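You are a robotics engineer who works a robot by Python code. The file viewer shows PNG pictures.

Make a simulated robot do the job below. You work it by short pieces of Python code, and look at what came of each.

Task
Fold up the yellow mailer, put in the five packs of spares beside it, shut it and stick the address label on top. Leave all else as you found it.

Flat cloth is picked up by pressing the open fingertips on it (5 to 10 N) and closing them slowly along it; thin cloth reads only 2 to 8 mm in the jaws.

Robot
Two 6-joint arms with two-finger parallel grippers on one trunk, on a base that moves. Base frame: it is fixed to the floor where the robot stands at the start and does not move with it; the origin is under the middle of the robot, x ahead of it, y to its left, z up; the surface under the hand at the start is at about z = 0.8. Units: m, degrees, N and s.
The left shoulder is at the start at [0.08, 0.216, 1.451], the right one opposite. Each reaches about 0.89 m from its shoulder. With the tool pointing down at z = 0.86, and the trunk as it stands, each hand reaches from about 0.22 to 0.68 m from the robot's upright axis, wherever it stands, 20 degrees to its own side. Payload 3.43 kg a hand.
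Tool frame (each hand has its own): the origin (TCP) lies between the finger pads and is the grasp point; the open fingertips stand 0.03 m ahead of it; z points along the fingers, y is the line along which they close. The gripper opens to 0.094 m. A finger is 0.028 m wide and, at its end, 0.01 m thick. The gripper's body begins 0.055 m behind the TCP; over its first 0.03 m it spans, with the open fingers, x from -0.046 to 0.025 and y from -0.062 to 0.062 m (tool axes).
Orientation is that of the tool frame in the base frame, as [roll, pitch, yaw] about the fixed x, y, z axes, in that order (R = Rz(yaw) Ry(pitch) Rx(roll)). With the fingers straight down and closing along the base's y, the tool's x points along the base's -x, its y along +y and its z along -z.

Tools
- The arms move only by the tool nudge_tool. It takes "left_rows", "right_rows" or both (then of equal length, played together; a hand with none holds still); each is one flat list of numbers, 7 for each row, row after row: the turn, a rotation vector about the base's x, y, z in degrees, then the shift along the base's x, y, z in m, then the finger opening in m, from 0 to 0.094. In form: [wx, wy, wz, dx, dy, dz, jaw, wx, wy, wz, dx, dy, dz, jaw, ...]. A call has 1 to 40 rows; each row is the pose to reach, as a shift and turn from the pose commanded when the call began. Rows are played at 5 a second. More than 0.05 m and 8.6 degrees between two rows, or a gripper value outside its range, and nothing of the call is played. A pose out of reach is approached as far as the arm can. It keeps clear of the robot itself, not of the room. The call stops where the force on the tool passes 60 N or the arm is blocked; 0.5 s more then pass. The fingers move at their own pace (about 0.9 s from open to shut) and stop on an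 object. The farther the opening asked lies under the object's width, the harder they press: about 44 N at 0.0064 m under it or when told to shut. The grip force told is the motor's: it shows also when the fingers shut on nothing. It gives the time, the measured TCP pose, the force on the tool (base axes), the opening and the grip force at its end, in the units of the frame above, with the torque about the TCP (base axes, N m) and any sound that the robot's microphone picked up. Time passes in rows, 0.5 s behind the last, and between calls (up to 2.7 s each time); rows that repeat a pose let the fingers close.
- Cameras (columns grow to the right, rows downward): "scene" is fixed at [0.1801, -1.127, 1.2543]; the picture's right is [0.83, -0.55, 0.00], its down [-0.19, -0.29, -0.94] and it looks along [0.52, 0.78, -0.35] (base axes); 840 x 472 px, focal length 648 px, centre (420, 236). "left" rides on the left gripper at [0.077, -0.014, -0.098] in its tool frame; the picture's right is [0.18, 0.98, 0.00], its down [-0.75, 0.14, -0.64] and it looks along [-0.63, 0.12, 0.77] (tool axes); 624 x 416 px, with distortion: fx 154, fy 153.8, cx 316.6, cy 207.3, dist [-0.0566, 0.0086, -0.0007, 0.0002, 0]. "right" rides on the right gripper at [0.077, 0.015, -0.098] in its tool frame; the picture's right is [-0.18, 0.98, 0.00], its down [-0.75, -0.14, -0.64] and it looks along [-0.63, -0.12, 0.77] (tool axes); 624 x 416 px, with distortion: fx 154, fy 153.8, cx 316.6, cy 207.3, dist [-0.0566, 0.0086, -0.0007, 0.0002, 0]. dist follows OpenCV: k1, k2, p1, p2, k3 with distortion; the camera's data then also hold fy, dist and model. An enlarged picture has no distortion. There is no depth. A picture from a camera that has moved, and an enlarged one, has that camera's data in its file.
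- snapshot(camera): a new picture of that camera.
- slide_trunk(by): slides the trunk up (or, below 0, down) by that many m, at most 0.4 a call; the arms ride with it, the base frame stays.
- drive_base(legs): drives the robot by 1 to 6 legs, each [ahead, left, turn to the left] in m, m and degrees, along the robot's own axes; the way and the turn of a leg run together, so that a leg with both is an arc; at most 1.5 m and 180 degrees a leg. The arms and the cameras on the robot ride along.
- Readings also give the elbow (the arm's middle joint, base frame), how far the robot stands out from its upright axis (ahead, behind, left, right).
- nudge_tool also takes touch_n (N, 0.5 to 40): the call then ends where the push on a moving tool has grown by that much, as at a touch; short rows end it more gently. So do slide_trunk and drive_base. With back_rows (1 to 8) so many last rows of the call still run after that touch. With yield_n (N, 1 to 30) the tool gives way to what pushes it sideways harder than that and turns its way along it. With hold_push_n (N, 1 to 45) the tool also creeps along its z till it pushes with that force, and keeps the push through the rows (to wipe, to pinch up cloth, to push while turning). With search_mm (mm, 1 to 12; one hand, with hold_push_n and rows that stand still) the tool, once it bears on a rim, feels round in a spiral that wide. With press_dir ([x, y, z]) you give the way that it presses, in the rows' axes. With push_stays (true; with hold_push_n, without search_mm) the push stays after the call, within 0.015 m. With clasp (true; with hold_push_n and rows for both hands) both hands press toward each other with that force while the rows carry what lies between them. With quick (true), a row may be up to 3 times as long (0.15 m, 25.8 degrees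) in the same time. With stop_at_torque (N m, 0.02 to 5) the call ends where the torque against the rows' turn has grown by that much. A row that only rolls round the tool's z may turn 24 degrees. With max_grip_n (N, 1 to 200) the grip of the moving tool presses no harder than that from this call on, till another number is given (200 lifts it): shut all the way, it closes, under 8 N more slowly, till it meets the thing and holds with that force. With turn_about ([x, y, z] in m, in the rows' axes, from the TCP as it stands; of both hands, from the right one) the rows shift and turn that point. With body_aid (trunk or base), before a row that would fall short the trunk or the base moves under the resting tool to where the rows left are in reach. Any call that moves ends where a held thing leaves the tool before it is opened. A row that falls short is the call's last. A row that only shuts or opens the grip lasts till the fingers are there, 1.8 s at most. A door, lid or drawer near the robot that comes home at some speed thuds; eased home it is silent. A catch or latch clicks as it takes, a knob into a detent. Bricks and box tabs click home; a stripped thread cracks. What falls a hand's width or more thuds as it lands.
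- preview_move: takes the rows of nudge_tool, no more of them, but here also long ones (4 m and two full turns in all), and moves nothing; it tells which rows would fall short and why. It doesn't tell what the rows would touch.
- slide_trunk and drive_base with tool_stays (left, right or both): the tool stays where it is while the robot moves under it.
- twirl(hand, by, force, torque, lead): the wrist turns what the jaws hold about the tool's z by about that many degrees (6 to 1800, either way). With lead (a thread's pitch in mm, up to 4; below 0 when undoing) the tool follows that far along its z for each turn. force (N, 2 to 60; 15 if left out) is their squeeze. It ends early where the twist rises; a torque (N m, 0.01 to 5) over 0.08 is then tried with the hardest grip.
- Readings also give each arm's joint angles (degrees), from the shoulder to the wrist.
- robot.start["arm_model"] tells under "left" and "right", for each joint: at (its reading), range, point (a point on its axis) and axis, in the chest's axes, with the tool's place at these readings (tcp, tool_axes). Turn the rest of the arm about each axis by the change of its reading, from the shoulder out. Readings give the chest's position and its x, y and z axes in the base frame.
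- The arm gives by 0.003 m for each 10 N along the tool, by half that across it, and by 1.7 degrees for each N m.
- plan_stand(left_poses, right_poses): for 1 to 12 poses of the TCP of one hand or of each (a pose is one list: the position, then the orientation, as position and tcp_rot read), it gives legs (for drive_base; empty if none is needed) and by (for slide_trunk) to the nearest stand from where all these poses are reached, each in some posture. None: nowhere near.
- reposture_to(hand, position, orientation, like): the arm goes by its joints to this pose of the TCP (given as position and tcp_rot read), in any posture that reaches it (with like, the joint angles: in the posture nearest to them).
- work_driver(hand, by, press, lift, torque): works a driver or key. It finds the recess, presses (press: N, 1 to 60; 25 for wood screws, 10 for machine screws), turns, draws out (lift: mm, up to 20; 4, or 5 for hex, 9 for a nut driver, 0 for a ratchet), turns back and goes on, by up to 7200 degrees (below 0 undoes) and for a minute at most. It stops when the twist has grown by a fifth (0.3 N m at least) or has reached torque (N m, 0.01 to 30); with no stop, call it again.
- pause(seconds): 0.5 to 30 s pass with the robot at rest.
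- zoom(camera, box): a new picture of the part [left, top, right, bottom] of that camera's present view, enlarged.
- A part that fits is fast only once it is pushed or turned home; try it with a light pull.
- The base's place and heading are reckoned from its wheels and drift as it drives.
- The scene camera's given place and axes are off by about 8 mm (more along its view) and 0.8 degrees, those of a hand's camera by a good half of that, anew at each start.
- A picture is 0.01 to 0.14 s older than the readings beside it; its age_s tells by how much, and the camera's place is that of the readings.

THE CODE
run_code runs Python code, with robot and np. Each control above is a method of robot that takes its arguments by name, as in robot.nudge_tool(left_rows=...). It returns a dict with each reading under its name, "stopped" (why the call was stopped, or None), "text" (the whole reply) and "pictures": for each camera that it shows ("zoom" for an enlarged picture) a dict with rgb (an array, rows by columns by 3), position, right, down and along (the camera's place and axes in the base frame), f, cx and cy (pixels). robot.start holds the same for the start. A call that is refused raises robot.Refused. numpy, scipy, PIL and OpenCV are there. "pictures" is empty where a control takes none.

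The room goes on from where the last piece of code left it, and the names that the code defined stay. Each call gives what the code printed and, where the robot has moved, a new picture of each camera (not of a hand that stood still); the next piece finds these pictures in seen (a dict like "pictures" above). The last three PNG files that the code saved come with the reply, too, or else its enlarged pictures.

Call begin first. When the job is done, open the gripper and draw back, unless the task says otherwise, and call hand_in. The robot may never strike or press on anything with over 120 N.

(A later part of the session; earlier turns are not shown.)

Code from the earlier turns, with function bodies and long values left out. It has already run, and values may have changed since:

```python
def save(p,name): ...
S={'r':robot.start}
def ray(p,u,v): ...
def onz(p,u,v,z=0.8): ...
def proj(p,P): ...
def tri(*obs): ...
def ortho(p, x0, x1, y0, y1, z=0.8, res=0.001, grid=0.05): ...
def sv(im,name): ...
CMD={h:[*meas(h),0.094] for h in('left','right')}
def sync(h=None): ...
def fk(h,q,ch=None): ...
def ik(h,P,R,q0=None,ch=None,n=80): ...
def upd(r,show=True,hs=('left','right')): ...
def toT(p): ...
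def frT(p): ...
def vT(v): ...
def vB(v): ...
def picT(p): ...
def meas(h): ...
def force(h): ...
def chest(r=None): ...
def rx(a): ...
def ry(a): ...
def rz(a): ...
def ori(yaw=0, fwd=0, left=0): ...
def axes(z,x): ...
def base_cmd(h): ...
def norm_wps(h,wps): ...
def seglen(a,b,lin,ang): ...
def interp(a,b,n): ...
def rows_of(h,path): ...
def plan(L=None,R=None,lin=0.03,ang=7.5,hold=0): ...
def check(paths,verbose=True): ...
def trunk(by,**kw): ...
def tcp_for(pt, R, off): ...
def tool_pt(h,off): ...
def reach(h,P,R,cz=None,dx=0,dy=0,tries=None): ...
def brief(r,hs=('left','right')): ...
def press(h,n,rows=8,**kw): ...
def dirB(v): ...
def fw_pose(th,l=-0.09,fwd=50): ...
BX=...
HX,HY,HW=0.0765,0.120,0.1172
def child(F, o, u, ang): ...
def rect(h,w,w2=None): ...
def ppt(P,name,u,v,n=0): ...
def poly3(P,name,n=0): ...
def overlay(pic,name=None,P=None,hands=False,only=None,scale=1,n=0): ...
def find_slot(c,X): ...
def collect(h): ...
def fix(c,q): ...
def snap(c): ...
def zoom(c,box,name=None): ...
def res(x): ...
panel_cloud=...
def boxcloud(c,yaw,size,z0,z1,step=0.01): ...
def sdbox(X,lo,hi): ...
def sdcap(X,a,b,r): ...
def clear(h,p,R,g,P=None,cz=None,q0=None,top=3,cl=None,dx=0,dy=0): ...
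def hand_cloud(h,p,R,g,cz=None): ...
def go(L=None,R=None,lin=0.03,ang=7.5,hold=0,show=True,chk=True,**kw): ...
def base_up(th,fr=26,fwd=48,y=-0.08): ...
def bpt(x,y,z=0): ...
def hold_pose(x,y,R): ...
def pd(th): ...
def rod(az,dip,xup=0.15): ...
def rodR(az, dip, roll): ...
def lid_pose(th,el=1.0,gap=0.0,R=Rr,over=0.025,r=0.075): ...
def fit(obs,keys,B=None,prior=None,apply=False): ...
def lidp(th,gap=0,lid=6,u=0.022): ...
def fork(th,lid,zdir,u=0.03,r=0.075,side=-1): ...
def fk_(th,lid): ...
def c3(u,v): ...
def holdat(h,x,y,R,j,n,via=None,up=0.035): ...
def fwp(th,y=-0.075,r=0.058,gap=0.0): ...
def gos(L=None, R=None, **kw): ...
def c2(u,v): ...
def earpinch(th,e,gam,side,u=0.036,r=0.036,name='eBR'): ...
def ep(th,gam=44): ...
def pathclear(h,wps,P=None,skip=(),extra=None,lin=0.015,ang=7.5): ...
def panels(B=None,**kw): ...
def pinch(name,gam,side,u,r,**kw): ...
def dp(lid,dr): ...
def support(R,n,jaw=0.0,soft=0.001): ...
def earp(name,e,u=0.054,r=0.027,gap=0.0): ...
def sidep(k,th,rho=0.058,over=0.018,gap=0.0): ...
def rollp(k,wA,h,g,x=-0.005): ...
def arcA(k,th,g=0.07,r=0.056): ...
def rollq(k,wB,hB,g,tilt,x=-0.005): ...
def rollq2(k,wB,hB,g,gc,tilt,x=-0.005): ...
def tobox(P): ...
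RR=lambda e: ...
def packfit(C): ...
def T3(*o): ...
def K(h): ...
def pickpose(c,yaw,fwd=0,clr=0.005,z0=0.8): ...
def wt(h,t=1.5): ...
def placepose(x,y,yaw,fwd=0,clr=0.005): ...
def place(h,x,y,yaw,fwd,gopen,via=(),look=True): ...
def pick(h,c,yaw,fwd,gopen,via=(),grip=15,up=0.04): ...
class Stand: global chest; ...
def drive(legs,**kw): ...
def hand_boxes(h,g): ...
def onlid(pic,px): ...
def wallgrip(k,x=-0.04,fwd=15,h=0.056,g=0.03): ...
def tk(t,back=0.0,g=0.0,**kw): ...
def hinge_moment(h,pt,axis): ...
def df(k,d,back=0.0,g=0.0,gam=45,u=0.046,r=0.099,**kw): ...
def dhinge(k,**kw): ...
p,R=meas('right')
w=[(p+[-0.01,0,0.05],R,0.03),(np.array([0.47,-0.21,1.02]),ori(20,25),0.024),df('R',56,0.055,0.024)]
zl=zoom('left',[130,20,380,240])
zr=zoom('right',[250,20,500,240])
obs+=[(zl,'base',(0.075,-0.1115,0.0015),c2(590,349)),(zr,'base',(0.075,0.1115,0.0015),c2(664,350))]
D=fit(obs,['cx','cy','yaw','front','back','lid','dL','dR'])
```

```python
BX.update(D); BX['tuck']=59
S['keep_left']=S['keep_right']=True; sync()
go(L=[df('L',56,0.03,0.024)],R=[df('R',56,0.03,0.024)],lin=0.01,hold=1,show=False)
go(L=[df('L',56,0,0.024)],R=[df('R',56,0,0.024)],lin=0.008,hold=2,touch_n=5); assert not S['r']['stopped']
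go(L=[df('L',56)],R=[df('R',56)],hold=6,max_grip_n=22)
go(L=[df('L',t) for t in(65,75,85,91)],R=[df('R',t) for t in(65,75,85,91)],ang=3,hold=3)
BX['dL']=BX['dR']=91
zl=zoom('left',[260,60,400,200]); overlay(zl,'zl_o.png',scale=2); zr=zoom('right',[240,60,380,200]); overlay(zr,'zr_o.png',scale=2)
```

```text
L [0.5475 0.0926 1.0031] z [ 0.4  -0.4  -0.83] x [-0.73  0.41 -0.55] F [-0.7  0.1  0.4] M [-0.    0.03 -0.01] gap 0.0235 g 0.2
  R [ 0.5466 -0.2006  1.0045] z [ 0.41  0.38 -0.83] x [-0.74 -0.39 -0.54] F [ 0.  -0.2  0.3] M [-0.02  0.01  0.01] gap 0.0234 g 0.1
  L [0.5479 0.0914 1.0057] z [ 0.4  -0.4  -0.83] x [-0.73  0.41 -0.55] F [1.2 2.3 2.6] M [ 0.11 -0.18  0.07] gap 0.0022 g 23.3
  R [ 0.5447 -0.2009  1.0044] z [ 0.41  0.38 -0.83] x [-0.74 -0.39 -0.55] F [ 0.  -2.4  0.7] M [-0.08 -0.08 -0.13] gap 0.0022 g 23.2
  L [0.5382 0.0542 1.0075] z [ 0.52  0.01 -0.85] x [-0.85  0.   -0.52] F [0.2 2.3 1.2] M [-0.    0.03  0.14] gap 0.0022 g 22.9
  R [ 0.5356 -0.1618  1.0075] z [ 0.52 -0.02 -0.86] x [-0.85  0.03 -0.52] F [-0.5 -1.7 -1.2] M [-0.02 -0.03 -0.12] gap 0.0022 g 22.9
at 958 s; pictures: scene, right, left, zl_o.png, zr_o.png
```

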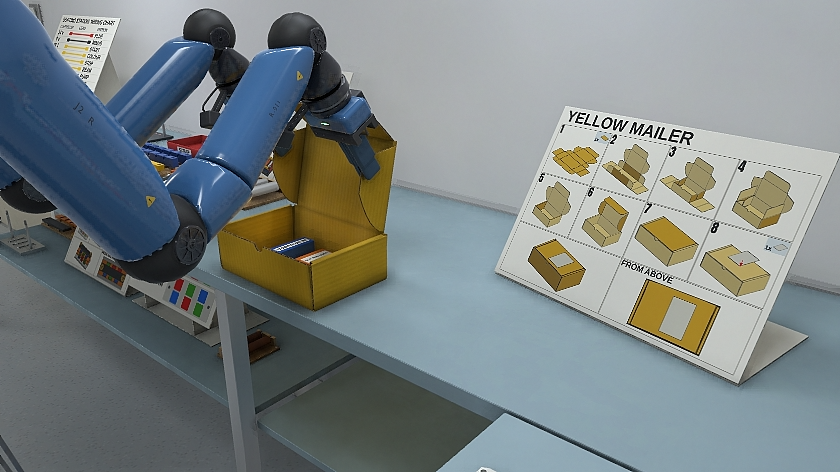

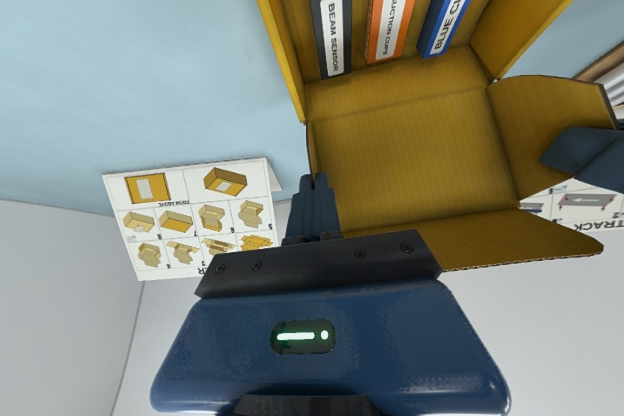

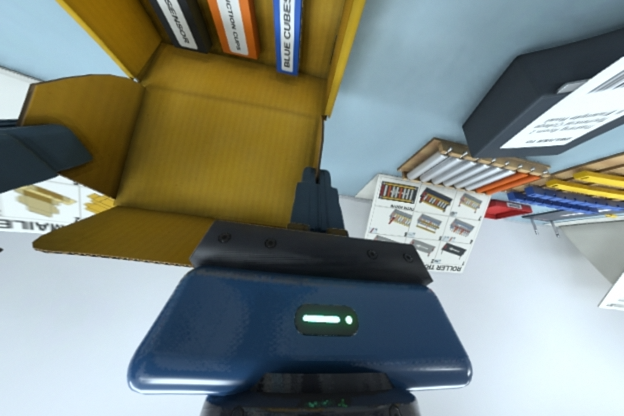

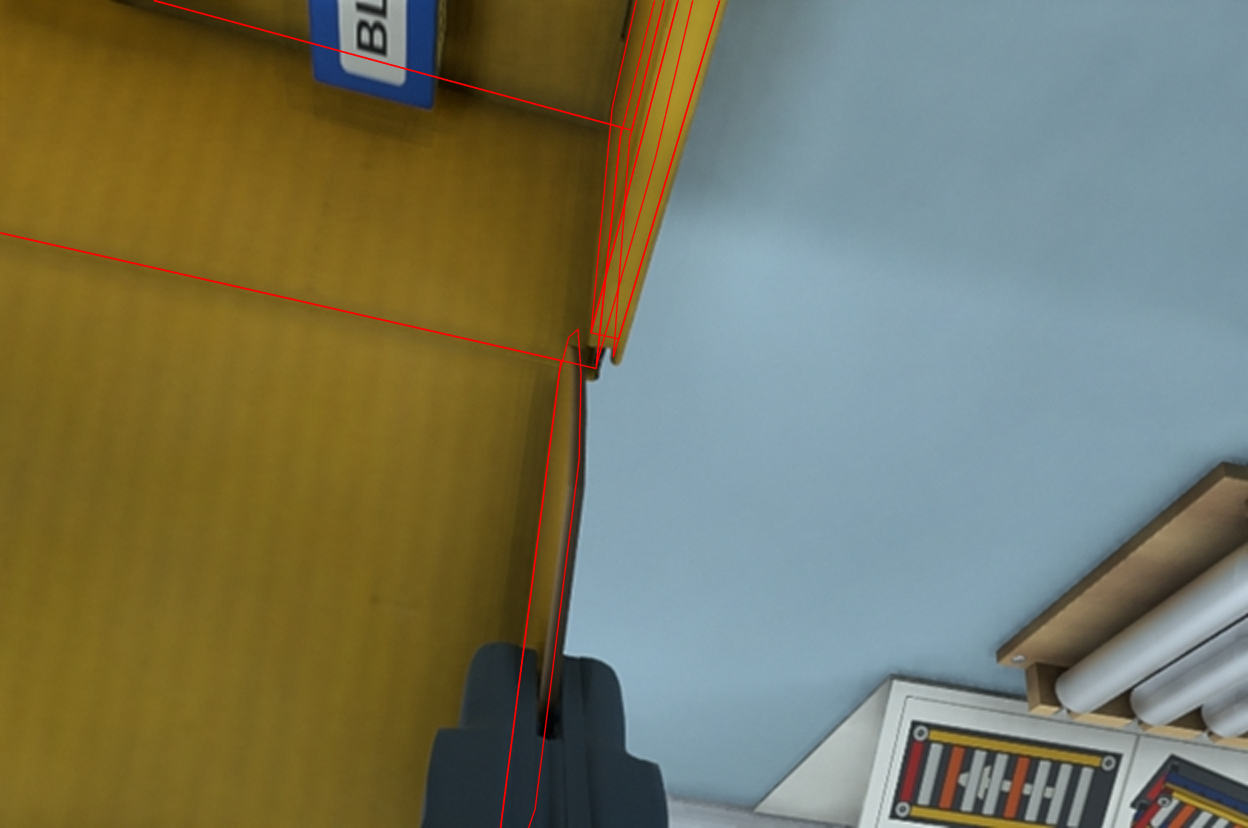

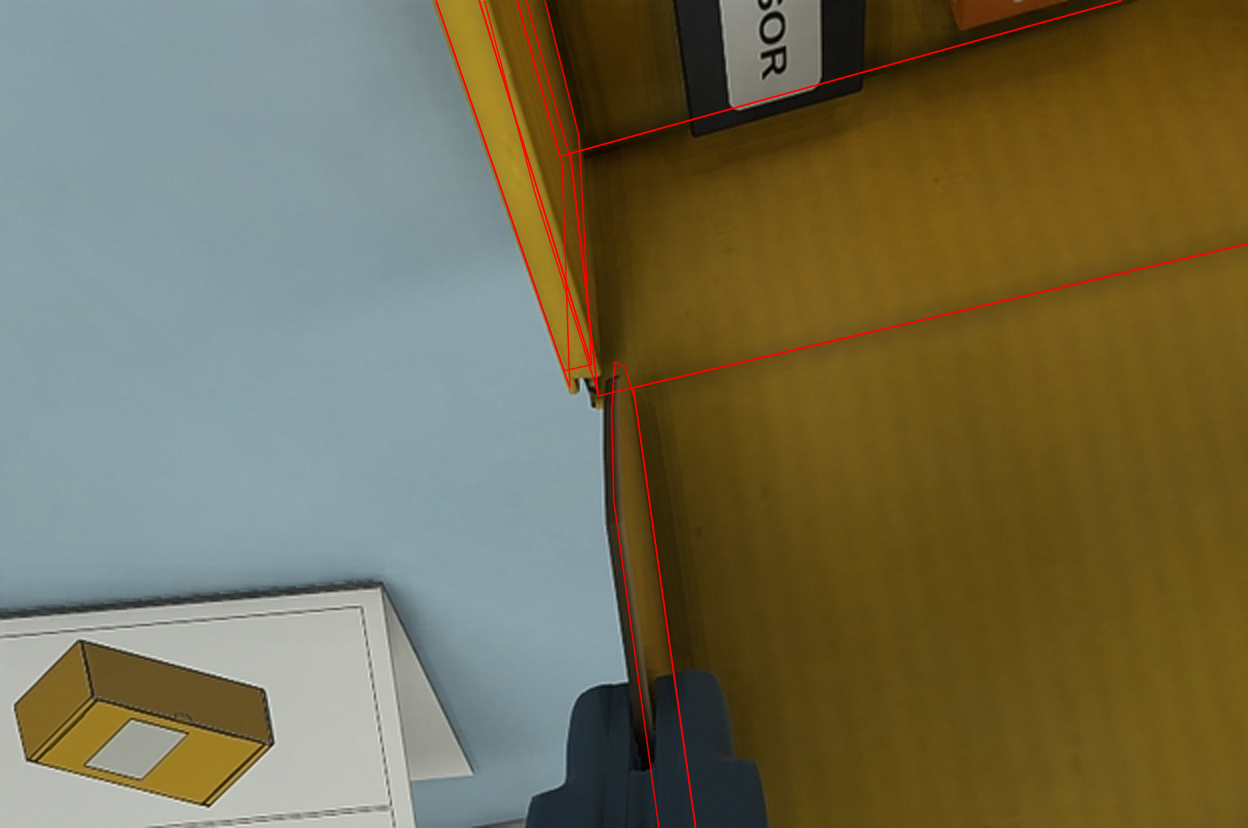

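```python
def both(lids,d=91,g=0.0,back=0.0): return dict(L=[df('L',d,back,g,lid=t) for t in lids],R=[df('R',d,back,g,lid=t) for t in lids])
go(**both([0,6,12]),ang=2,lin=0.005,hold=3,touch_n=12); assert not S['r']['stopped']
go(**both([18,26]),ang=2,lin=0.005,hold=3,touch_n=12)
zl=zoom('left',[260,60,400,200],'zl.png'); zr=zoom('right',[240,60,380,200],'zr.png')
zs=zoom('scene',[200,100,480,320]); overlay(zs,'zs_o.png',P=panels(lid=26),only=['lid','tuck','dR','oR','front'])
```

```text
L [0.4951 0.0544 0.9882] z [ 0.77  0.   -0.63] x [-0.63 -0.   -0.77] F [-0.5  3.1  3.8] M [ 0.05 -0.01  0.18] gap 0.0022 g 22.8
  R [ 0.4925 -0.1606  0.9882] z [ 0.77 -0.03 -0.63] x [-0.63  0.03 -0.77] F [ 0.1 -3.4 -1.5] M [ 0.05  0.02 -0.17] gap 0.0022 g 22.8
  L [0.4715 0.0538 0.9666] z [ 0.9  -0.   -0.43] x [-0.43 -0.   -0.9 ] F [-1.6  3.6  3.2] M [-0.01  0.13  0.14] gap 0.0022 g 22.7
  R [ 0.4663 -0.16    0.966 ] z [ 0.9  -0.03 -0.43] x [-0.43  0.02 -0.9 ] F [ 0.1 -4.9 -0.1] M [ 0.04 -0.13 -0.19] gap 0.0023 g 23.2
at 963 s; pictures: scene, right, left, zl.png, zr.png, zs_o.png
```

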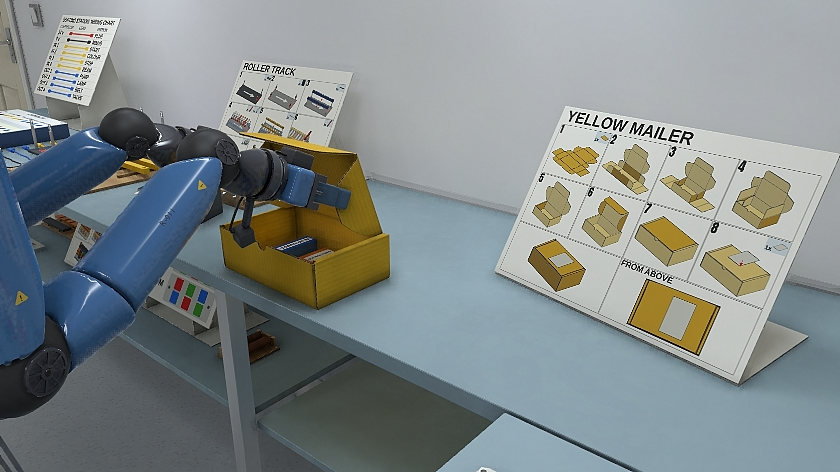

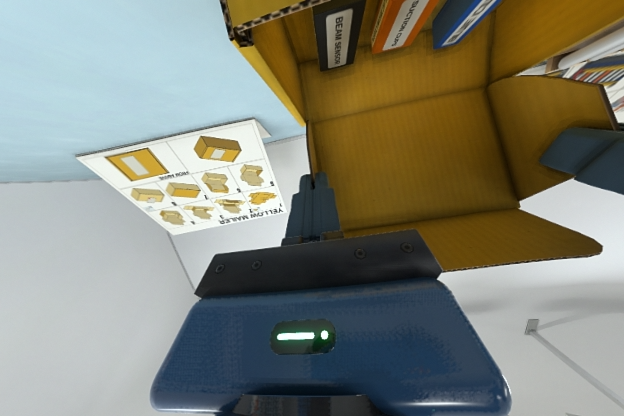

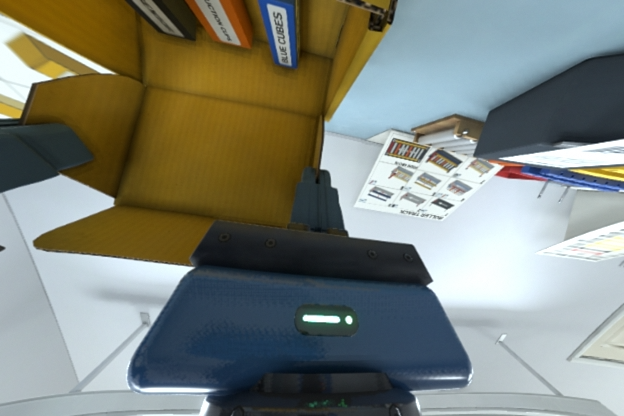

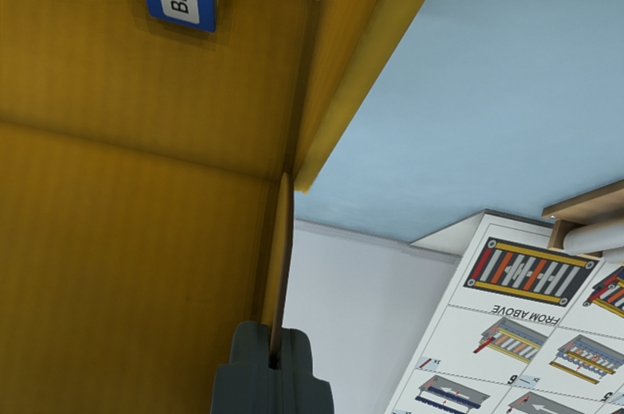

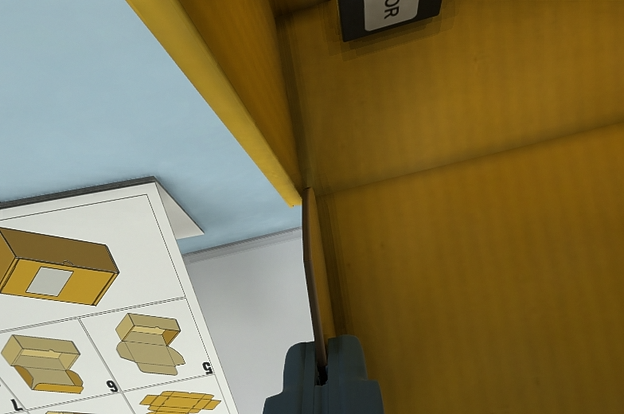

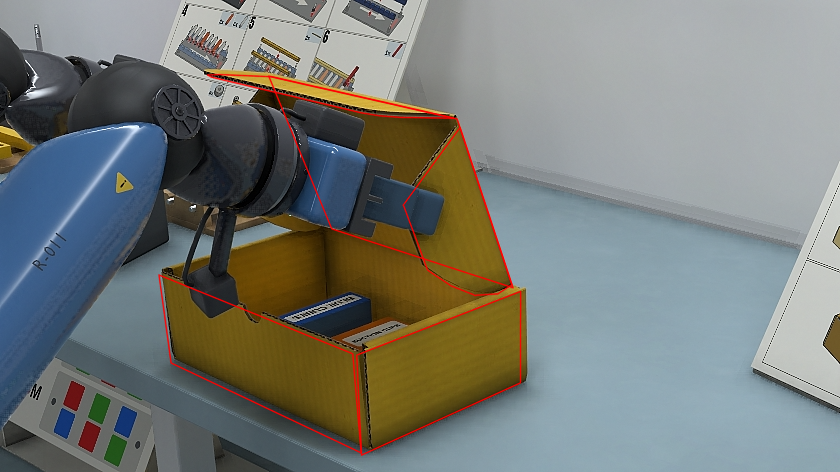

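```python
go(**both([32,38]),ang=2,lin=0.005,hold=2,touch_n=10); assert not S['r']['stopped']
go(**both([43,48]),ang=1.5,lin=0.004,hold=3,touch_n=10)
zl=zoom('left',[260,40,420,200],'zl.png'); zr=zoom('right',[220,40,380,200],'zr.png')
zs=zoom('scene',[180,120,460,320]); overlay(zs,'zs_o.png',P=panels(lid=48),only=['lid','tuck','dR','oR','front'])
```

```text
L [0.4539 0.0555 0.9419] z [ 0.97 -0.   -0.23] x [-0.23 -0.01 -0.97] F [0.6 2.7 3.2] M [ 0.06 -0.01  0.18] gap 0.0022 g 22.3
  R [ 0.4509 -0.1605  0.9425] z [ 0.97 -0.03 -0.23] x [-0.23  0.02 -0.97] F [-1.6 -1.5 -0.9] M [ 0.08 -0.02 -0.07] gap 0.0022 g 22.4
  L [0.4448 0.0557 0.9209] z [ 1.    0.   -0.06] x [-0.06 -0.02 -1.  ] F [0.2 3.7 4.4] M [-0.06 -0.37  0.21] gap 0.0023 g 22.5
  R [ 0.4417 -0.16    0.9208] z [ 1.   -0.03 -0.06] x [-0.06  0.02 -1.  ] F [ 0.6 -4.5 -1.8] M [ 0.05  0.22 -0.24] gap 0.0023 g 23.3
at 968 s; pictures: scene, right, left, zl.png, zr.png, zs_o.png
```

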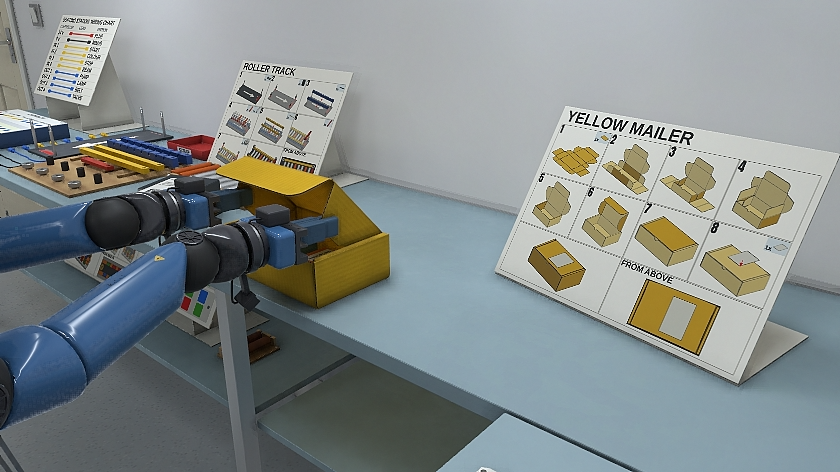

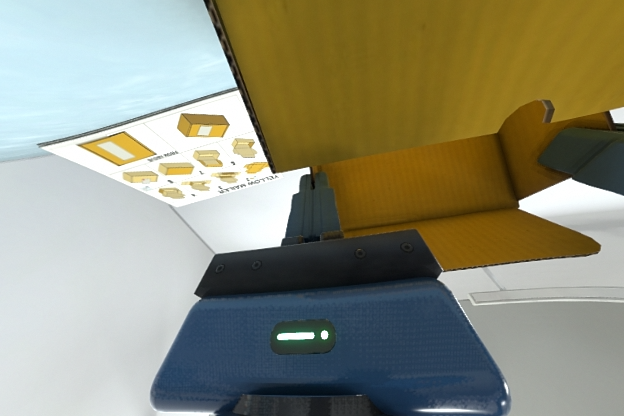

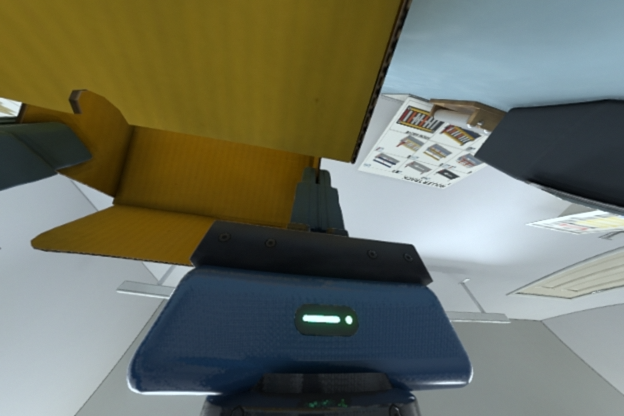

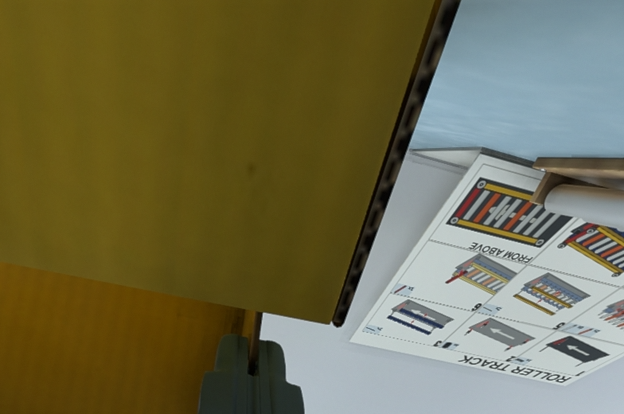

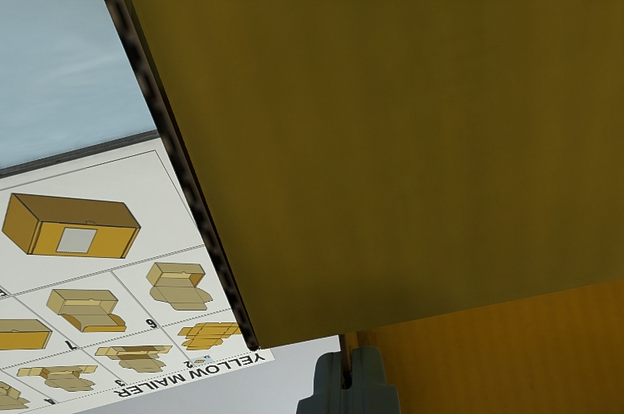

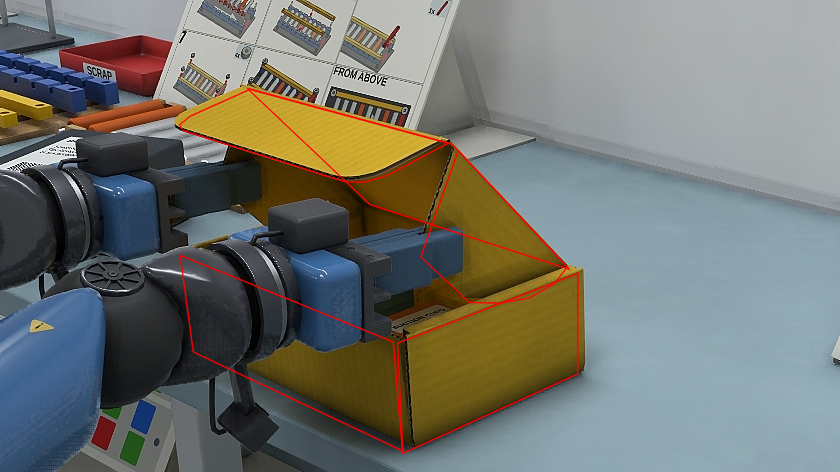

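```python
B2=dict(BX); B2['c']=BX['c']+[0.005,0,0]
for lid in(48,52,55,57):
    cl=panel_cloud(panels(B2,back=88,lid=lid-4.3))
    for k in('dL','dR','lid','tuck'): cl.pop(k)
    print(lid,clear('right',*df('R',91,0,0.02,lid=lid),cl=cl,top=5))
```

```text
48 (np.float64(0.0), [-24, -12, 0, 106, -75, -27, 76], {'f': (25, 'iR'), 'F': (26, 'iR'), 'body': (34, 'oR'), 'cam': (45, 'table'), 'house': (60, 'oR')})
52 (np.float64(0.0), [-24, -13, 0, 102, -93, -26, 93], {'F': (16, 'iR'), 'f': (18, 'iR'), 'body': (29, 'oR'), 'cam': (36, 'table'), 'house': (58, 'oR')})
55 (np.float64(0.0), [-25, -12, 0, 99, -105, -27, 106], {'F': (8, 'oR'), 'f': (11, 'iR'), 'body': (29, 'oR'), 'cam': (32, 'table'), 'house': (58, 'oR')})
57 (np.float64(0.0), [-25, -12, 0, 96, -113, -29, 114], {'F': (3, 'oR'), 'f': (7, 'iR'), 'body': (28, 'oR'), 'cam': (29, 'table'), 'house': (58, 'oR')})
at 968 s; pictures: none, as the robot has not moved
```

```python
go(**both([53]),ang=1.5,lin=0.004,hold=2,touch_n=10); assert not S['r']['stopped']
go(R=[df('R',91,0,0.008,lid=53),df('R',91,0,0.016,lid=53)],hold=3)
pr0,Rr0,_=df('R',91,0.045,0.016,lid=53)
go(R=[(pr0,Rr0,0.016)],lin=0.008,hold=1); S['keep_right']=False
BX['lid']=53
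zs=zoom('scene',[180,120,460,320]); overlay(zs,'zs_o.png',only=['lid','tuck','dR','oR','front'])
```

```text
L [0.4408 0.0544 0.9099] z [1.   0.   0.03] x [ 0.03 -0.01 -1.  ] F [-0.9  4.5  4.6] M [-0.19 -0.34  0.26] gap 0.0023 g 22.7
  R [ 0.4377 -0.1593  0.9087] z [ 1.   -0.03  0.03] x [ 0.03  0.02 -1.  ] F [ 1.7 -3.9 -1.6] M [ 0.08  0.2  -0.25] gap 0.0023 g 23.4
  R [ 0.4375 -0.1593  0.9096] z [ 1.   -0.03  0.03] x [ 0.03  0.01 -1.  ] F [ 0.  -1.   0.2] M [ 0.03 -0.03  0.  ] gap 0.0164 g 0.5
  R [ 0.392  -0.1573  0.9074] z [ 1.   -0.03  0.02] x [ 0.02  0.01 -1.  ] F [-0.4 -0.6 -0.1] M [-0.    0.02  0.  ] gap 0.0163 g 0.0
at 972 s; pictures: scene, right, left, zs_o.png
```

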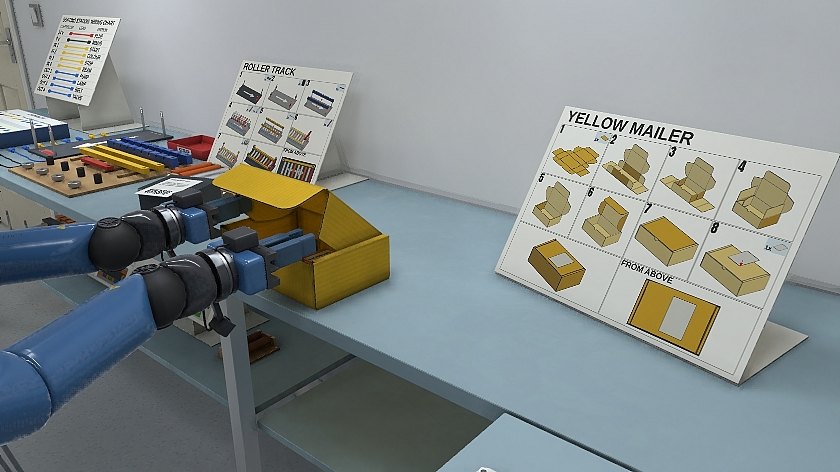

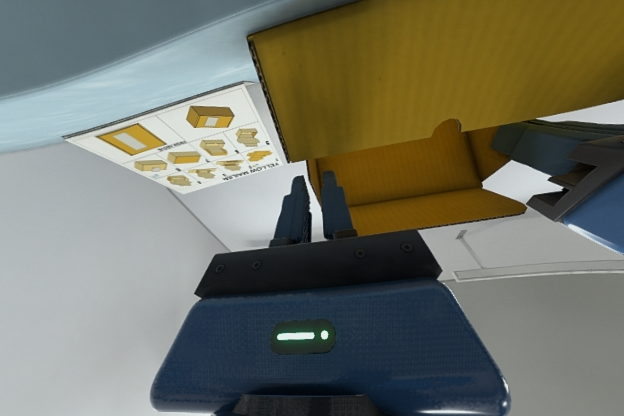

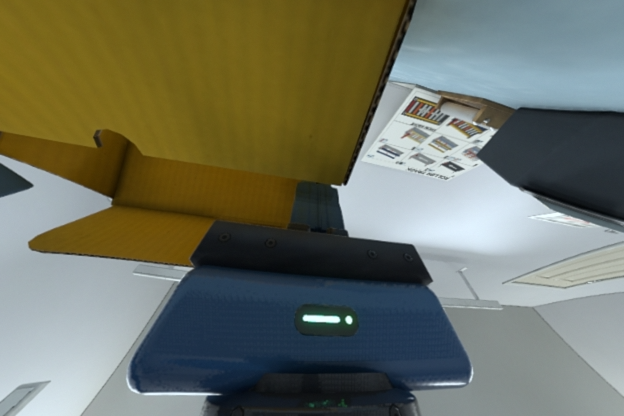

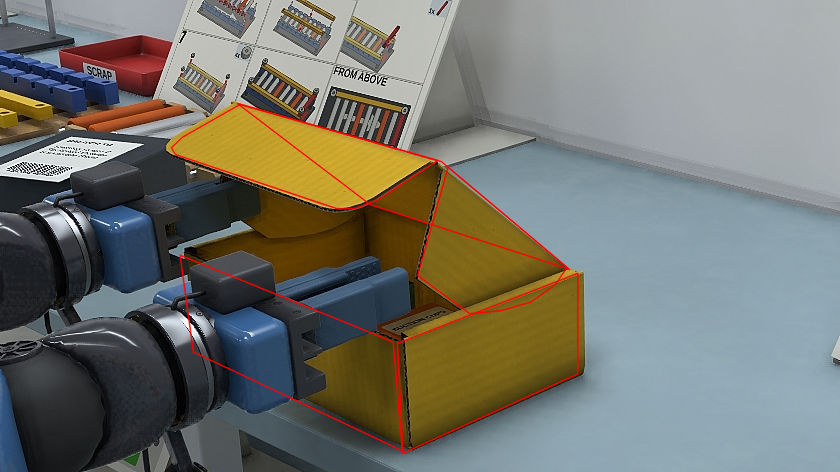

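```python
BX['c']=BX['c']+[0.006,0,0]; BX.update(back=88.3,lid=48.4,dR=88)
def h1(alpha,v,y=-0.005,off=0.0,fwd=5,B=None):
    B=B or BX; P=panels(B,lid=180-B['back']-alpha); F=P['lid'][0]; n=F[:3,2]   # n points into the box
    R=rz(B['yaw'])*ori(0,fwd); pt=ppt(P,'lid',v,y,-0.0015-off)
    return (tcp_for(pt,R,support(R,n)),R,0.0)
LH={'lh':hand_cloud('left',*meas('left'),0.003)}
print('n',np.round(panels()['lid'][0][:3,2],2))
w=[(np.array([0.385,-0.25,0.925]),ori(0,80),0.016),(np.array([0.46,-0.27,1.02]),ori(0,45),0.0),(np.array([0.53,-0.20,1.03]),ori(0,15),0.0)]
pathclear('right',w+[h1(43.3,0.10,off=0.03),h1(43.3,0.10,off=0.005)],extra=LH)
go(R=w,lin=0.025,hold=1)
zr=zoom('right',[280,20,560,240]); overlay(zr,'zr_o.png',scale=2,only=['lid','tuck','dR','oR','sR','sL','front','back'])
```

```text
n [-0.69  0.01 -0.73]
  path 35 ikerr 0.0246 {'f': (5, 'lid', 34), 'F': (21, 'lid', 34), 'body': (57, 'lid', 34), 'elb': (71, 'tuck', 34), 'bbox': (81, 'tuck', 0)}
  IK right worst 0.0245 row 13 / 14 [  -8.   36.    0.   98.   -2. -115.    6.] maxstep 32
Traceback (most recent call last):
  File "code182", line 10, in <module>
    go(R=w,lin=0.025,hold=1)
    ~~^^^^^^^^^^^^^^^^^^^^^^
  File "code33", line 5, in go
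    if chk and not check(paths,False): raise RuntimeError('ik check failed')
                                       ^^^^^^^^^^^^^^^^^^^^^^^^^^^^^^^^^^^^^
RuntimeError: ik check failed
at 972 s; pictures: none, as the robot has not moved
```

```python
go(R=w[:2],lin=0.025,hold=1,show=False)
keepL=list(CMD['left'])
for cz in(1.38,1.42):
    with Stand(-0.092,-0.052,0,cz):
        print(cz,'L',clear('left',*meas('left'),0.003,top=1)[:2])
        for a,v in((43,0.10),(33,0.045),(20,0.045),(0,0.13)): print('   R',a,v,clear('right',*h1(a,v,fwd=8),cl=panel_cloud(panels(lid=180-BX['back']-a)),q0=[-8,30,0,90,0,-100,6],top=4))
trunk(0.10,tool_stays='both')
```

```text
1.38 L (np.float64(0.0), [-23, -9, 0, 85, -124, -28, 127])
   R 43 0.1 (np.float64(0.0), [-23, 34, 0, 77, -3, -104, 23], {'f': (0, 'lid'), 'F': (15, 'lid'), 'body': (51, 'lid'), 'cam': (78, 'tuck')})
   R 33 0.045 (np.float64(0.0), [-21, 39, 0, 61, -3, -92, 22], {'f': (3, 'lid'), 'F': (18, 'lid'), 'cam': (46, 'lid'), 'body': (57, 'lid')})
   R 20 0.045 (np.float64(0.0), [-22, 38, 0, 61, -3, -91, 22], {'f': (2, 'lid'), 'F': (22, 'lid'), 'cam': (66, 'lid'), 'body': (70, 'lid')})
   R 0 0.13 (np.float64(0.0001), [-25, 23, 0, 83, -4, -99, 26], {'f': (0, 'lid'), 'F': (25, 'lid'), 'body': (82, 'front'), 'house': (111, 'front')})
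1.42 L (np.float64(0.0), [-23, -6, 0, 74, -134, -33, 139])
   R 43 0.1 (np.float64(0.0), [-23, 32, 0, 72, -3, -97, 23], {'f': (0, 'lid'), 'F': (15, 'lid'), 'body': (51, 'lid'), 'cam': (78, 'tuck')})
   R 33 0.045 (np.float64(0.0001), [-21, 39, 0, 53, -3, -85, 22], {'f': (3, 'lid'), 'F': (18, 'lid'), 'cam': (46, 'lid'), 'body': (57, 'lid')})
   R 20 0.045 (np.float64(0.0001), [-22, 38, 0, 53, -3, -84, 23], {'f': (2, 'lid'), 'F': (22, 'lid'), 'cam': (66, 'lid'), 'body': (70, 'lid')})
   R 0 0.13 (np.float64(0.0001), [-25, 22, 0, 77, -4, -92, 26], {'f': (0, 'lid'), 'F': (25, 'lid'), 'body': (82, 'front'), 'house': (111, 'front')})
  L [0.4395 0.0533 0.9086] z [ 1.   -0.01  0.04] x [ 0.04 -0.01 -1.  ] F [ 0.2 -0.2  1.7] M [-0.05 -0.24 -0.01] gap 0.0022 g 22.6
  R [ 0.4608 -0.2726  1.0197] z [ 0.71  0.   -0.7 ] x [-0.7  -0.   -0.71] F [ 0.2 -0.5  0.4] M [ 0.01 -0.02 -0.01] gap 0.0001 g 3.0
  travel [-0.74, 0.1] chest [-0.0967 -0.0508  1.4063]
at 977 s; pictures: scene, right
```

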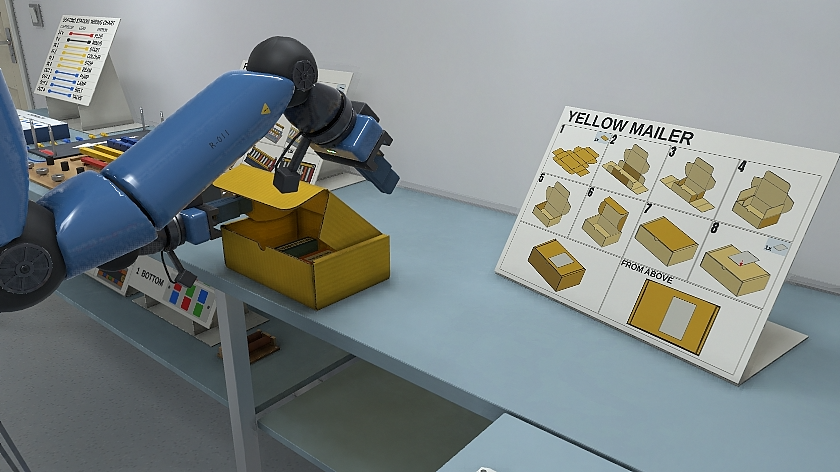

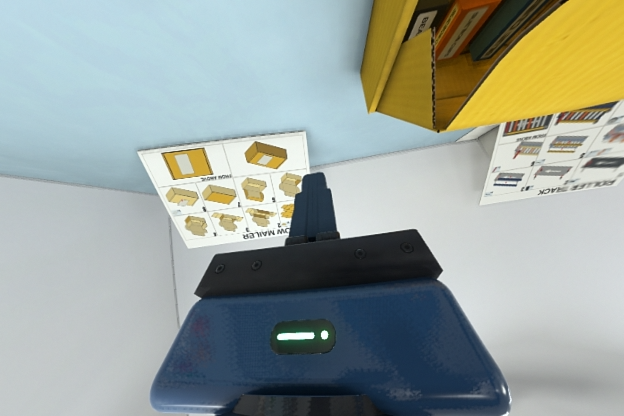

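```python
def h1(alpha,v,y=-0.005,off=0.0,fwd=8,B=None,g=0.06):
    B=B or BX; P=panels(B,lid=180-B['back']-alpha); F=P['lid'][0]; n=F[:3,2]
    R=rz(B['yaw'])*ori(0,fwd); pt=ppt(P,'lid',v,y,-0.0015-off)
    return (tcp_for(pt,R,support(R,n,g)),R,g)
w=[(np.array([0.53,-0.20,1.035]),ori(0,18),0.06),h1(43.3,0.09,off=0.04)]
pathclear('right',w+[h1(43.3,0.09,off=0.005)],extra=LH)
go(R=w,lin=0.025,hold=1)
zr=zoom('right',[140,0,520,240]); overlay(zr,'zr_o.png',scale=2,only=['lid','tuck','dR','oR','sR','sL','front','back'])
go(R=[h1(43.3,0.09,off=0.008)],lin=0.01,hold=1,show=False)
go(R=[h1(43.3,0.09,off=-0.006)],lin=0.001,touch_n=1.5)
p,R=meas('right'); n=panels()['lid'][0][:3,2]; print('offset at touch',round(float((h1(43.3,0.09)[0]-p)@n),4))
```

```text
path 20 ikerr 0.0002 {'f': (5, 'lid', 19), 'F': (20, 'lid', 19), 'body': (52, 'lid', 19), 'cam': (72, 'lid', 19)}
  R [ 0.5457 -0.059   1.0004] z [ 0.14 -0.   -0.99] x [-0.99  0.02 -0.14] F [-0.3  0.2 -0.6] M [-0.05 -0.01  0.02] gap 0.0601 g 0.1
  R [ 0.5196 -0.0581  0.9682] z [ 0.13 -0.   -0.99] x [-0.99  0.02 -0.13] F [0.1 0.5 0.4] M [ 0.   -0.03 -0.02] gap 0.0601 g 0.1
  STOPPED stopped in row 13 (right hand): the force on the tool changed by as much as was asked; the commanded pose now 
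offset at touch -0.0008
at 985 s; pictures: scene, right, left, zr_o.png
```

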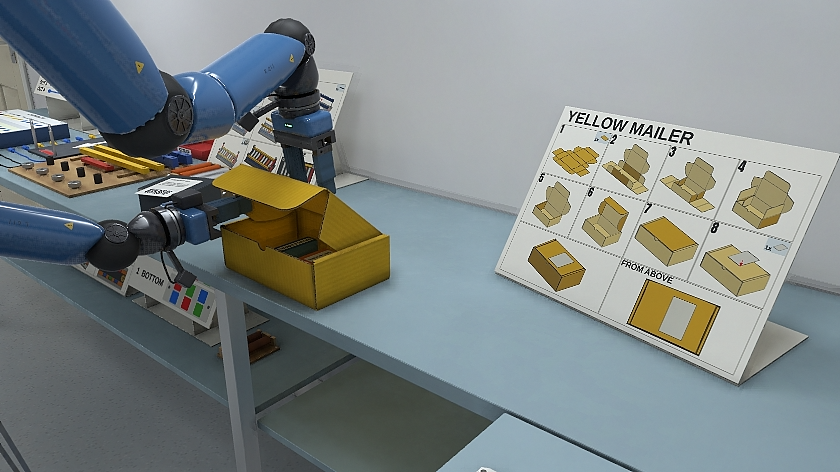

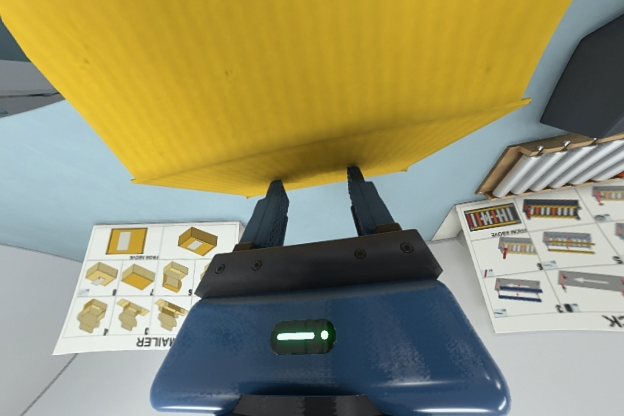

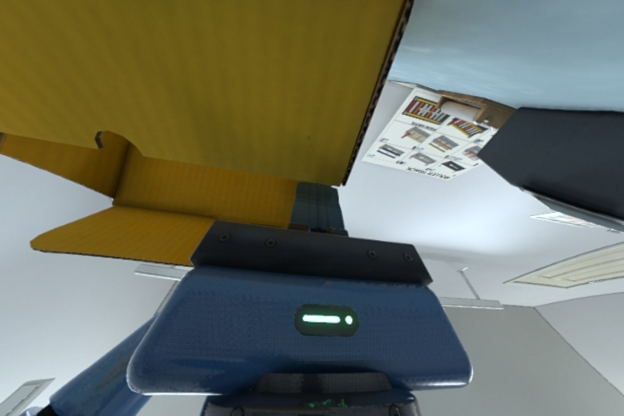

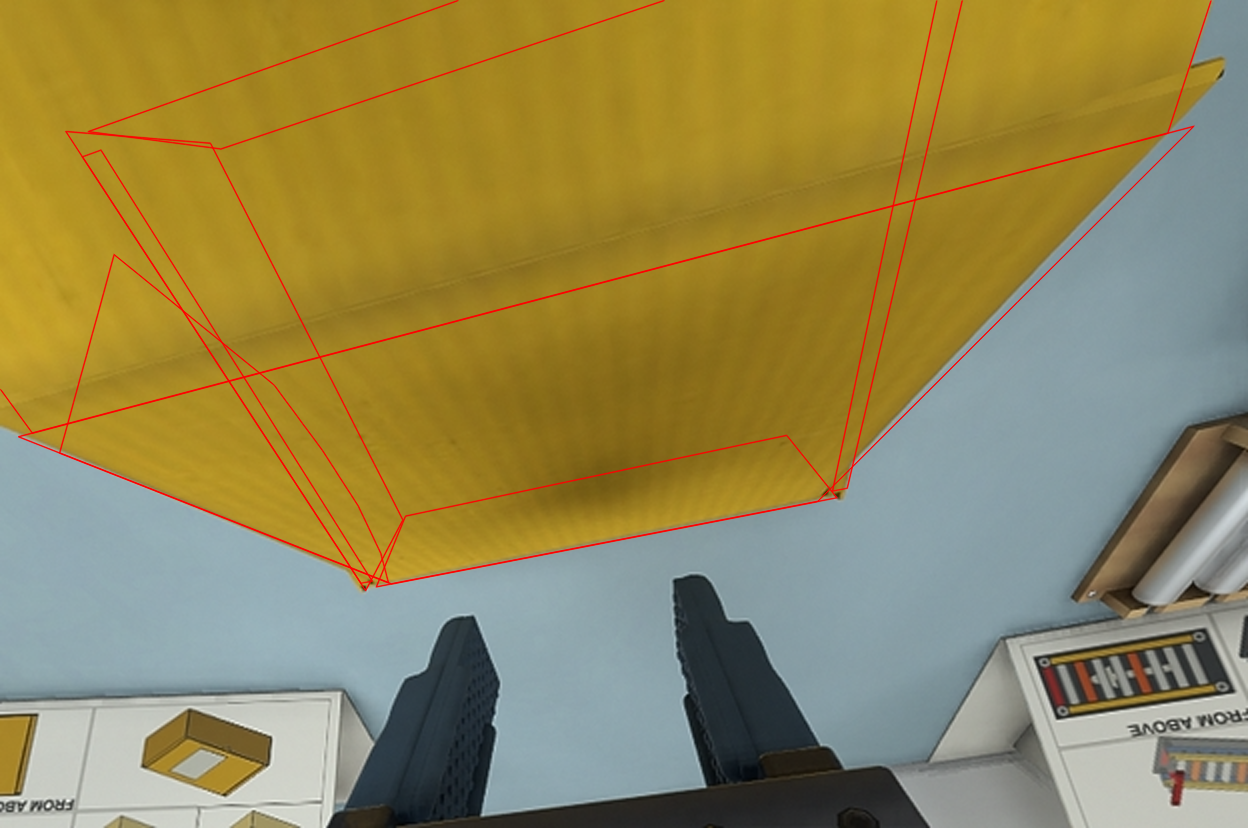

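```python
S['keep_right']=True; S['keep_left']=False; sync()
p,R=meas('left')
go(L=[(p,R,0.008),(p,R,0.016)],hold=3)
go(L=[(p-R.apply([0,0,0.05]),R,0.016)],lin=0.008,hold=1)
go(L=[(np.array([0.372,0.15,0.92]),ori(0,82),0.016)],lin=0.015,hold=1); print('right F',force('right'))
zs=zoom('scene',[190,140,420,320]); overlay(zs,'zs_o.png',scale=2,only=['lid','tuck','dR','oR','front','back'])
pl=snap('left'); overlay(pl,'pl_o.png',scale=2,only=['lid','tuck','dL','dR','oL','front','back'])
```

```text
L [0.4393 0.0535 0.9086] z [ 1.   -0.    0.04] x [ 0.04 -0.01 -1.  ] F [ 0.2  0.5 -0.5] M [ 0.01 -0.01  0.  ] gap 0.0158 g 0.0
  L [0.3905 0.0537 0.9058] z [ 1.   -0.01  0.04] x [ 0.04 -0.01 -1.  ] F [-0.1 -0.9  0.4] M [0.02 0.02 0.  ] gap 0.0158 g 0.0
  L [0.3725 0.1493 0.9191] z [ 0.99 -0.   -0.14] x [-0.14 -0.01 -0.99] F [ 0.7  0.1 -0.3] M [ 0.01 -0.01 -0.03] gap 0.0158 g 0.0
right F [ 0.4941 -0.4538  1.2   ]
at 991 s; pictures: scene, left, zs_o.png, pl_o.png
```

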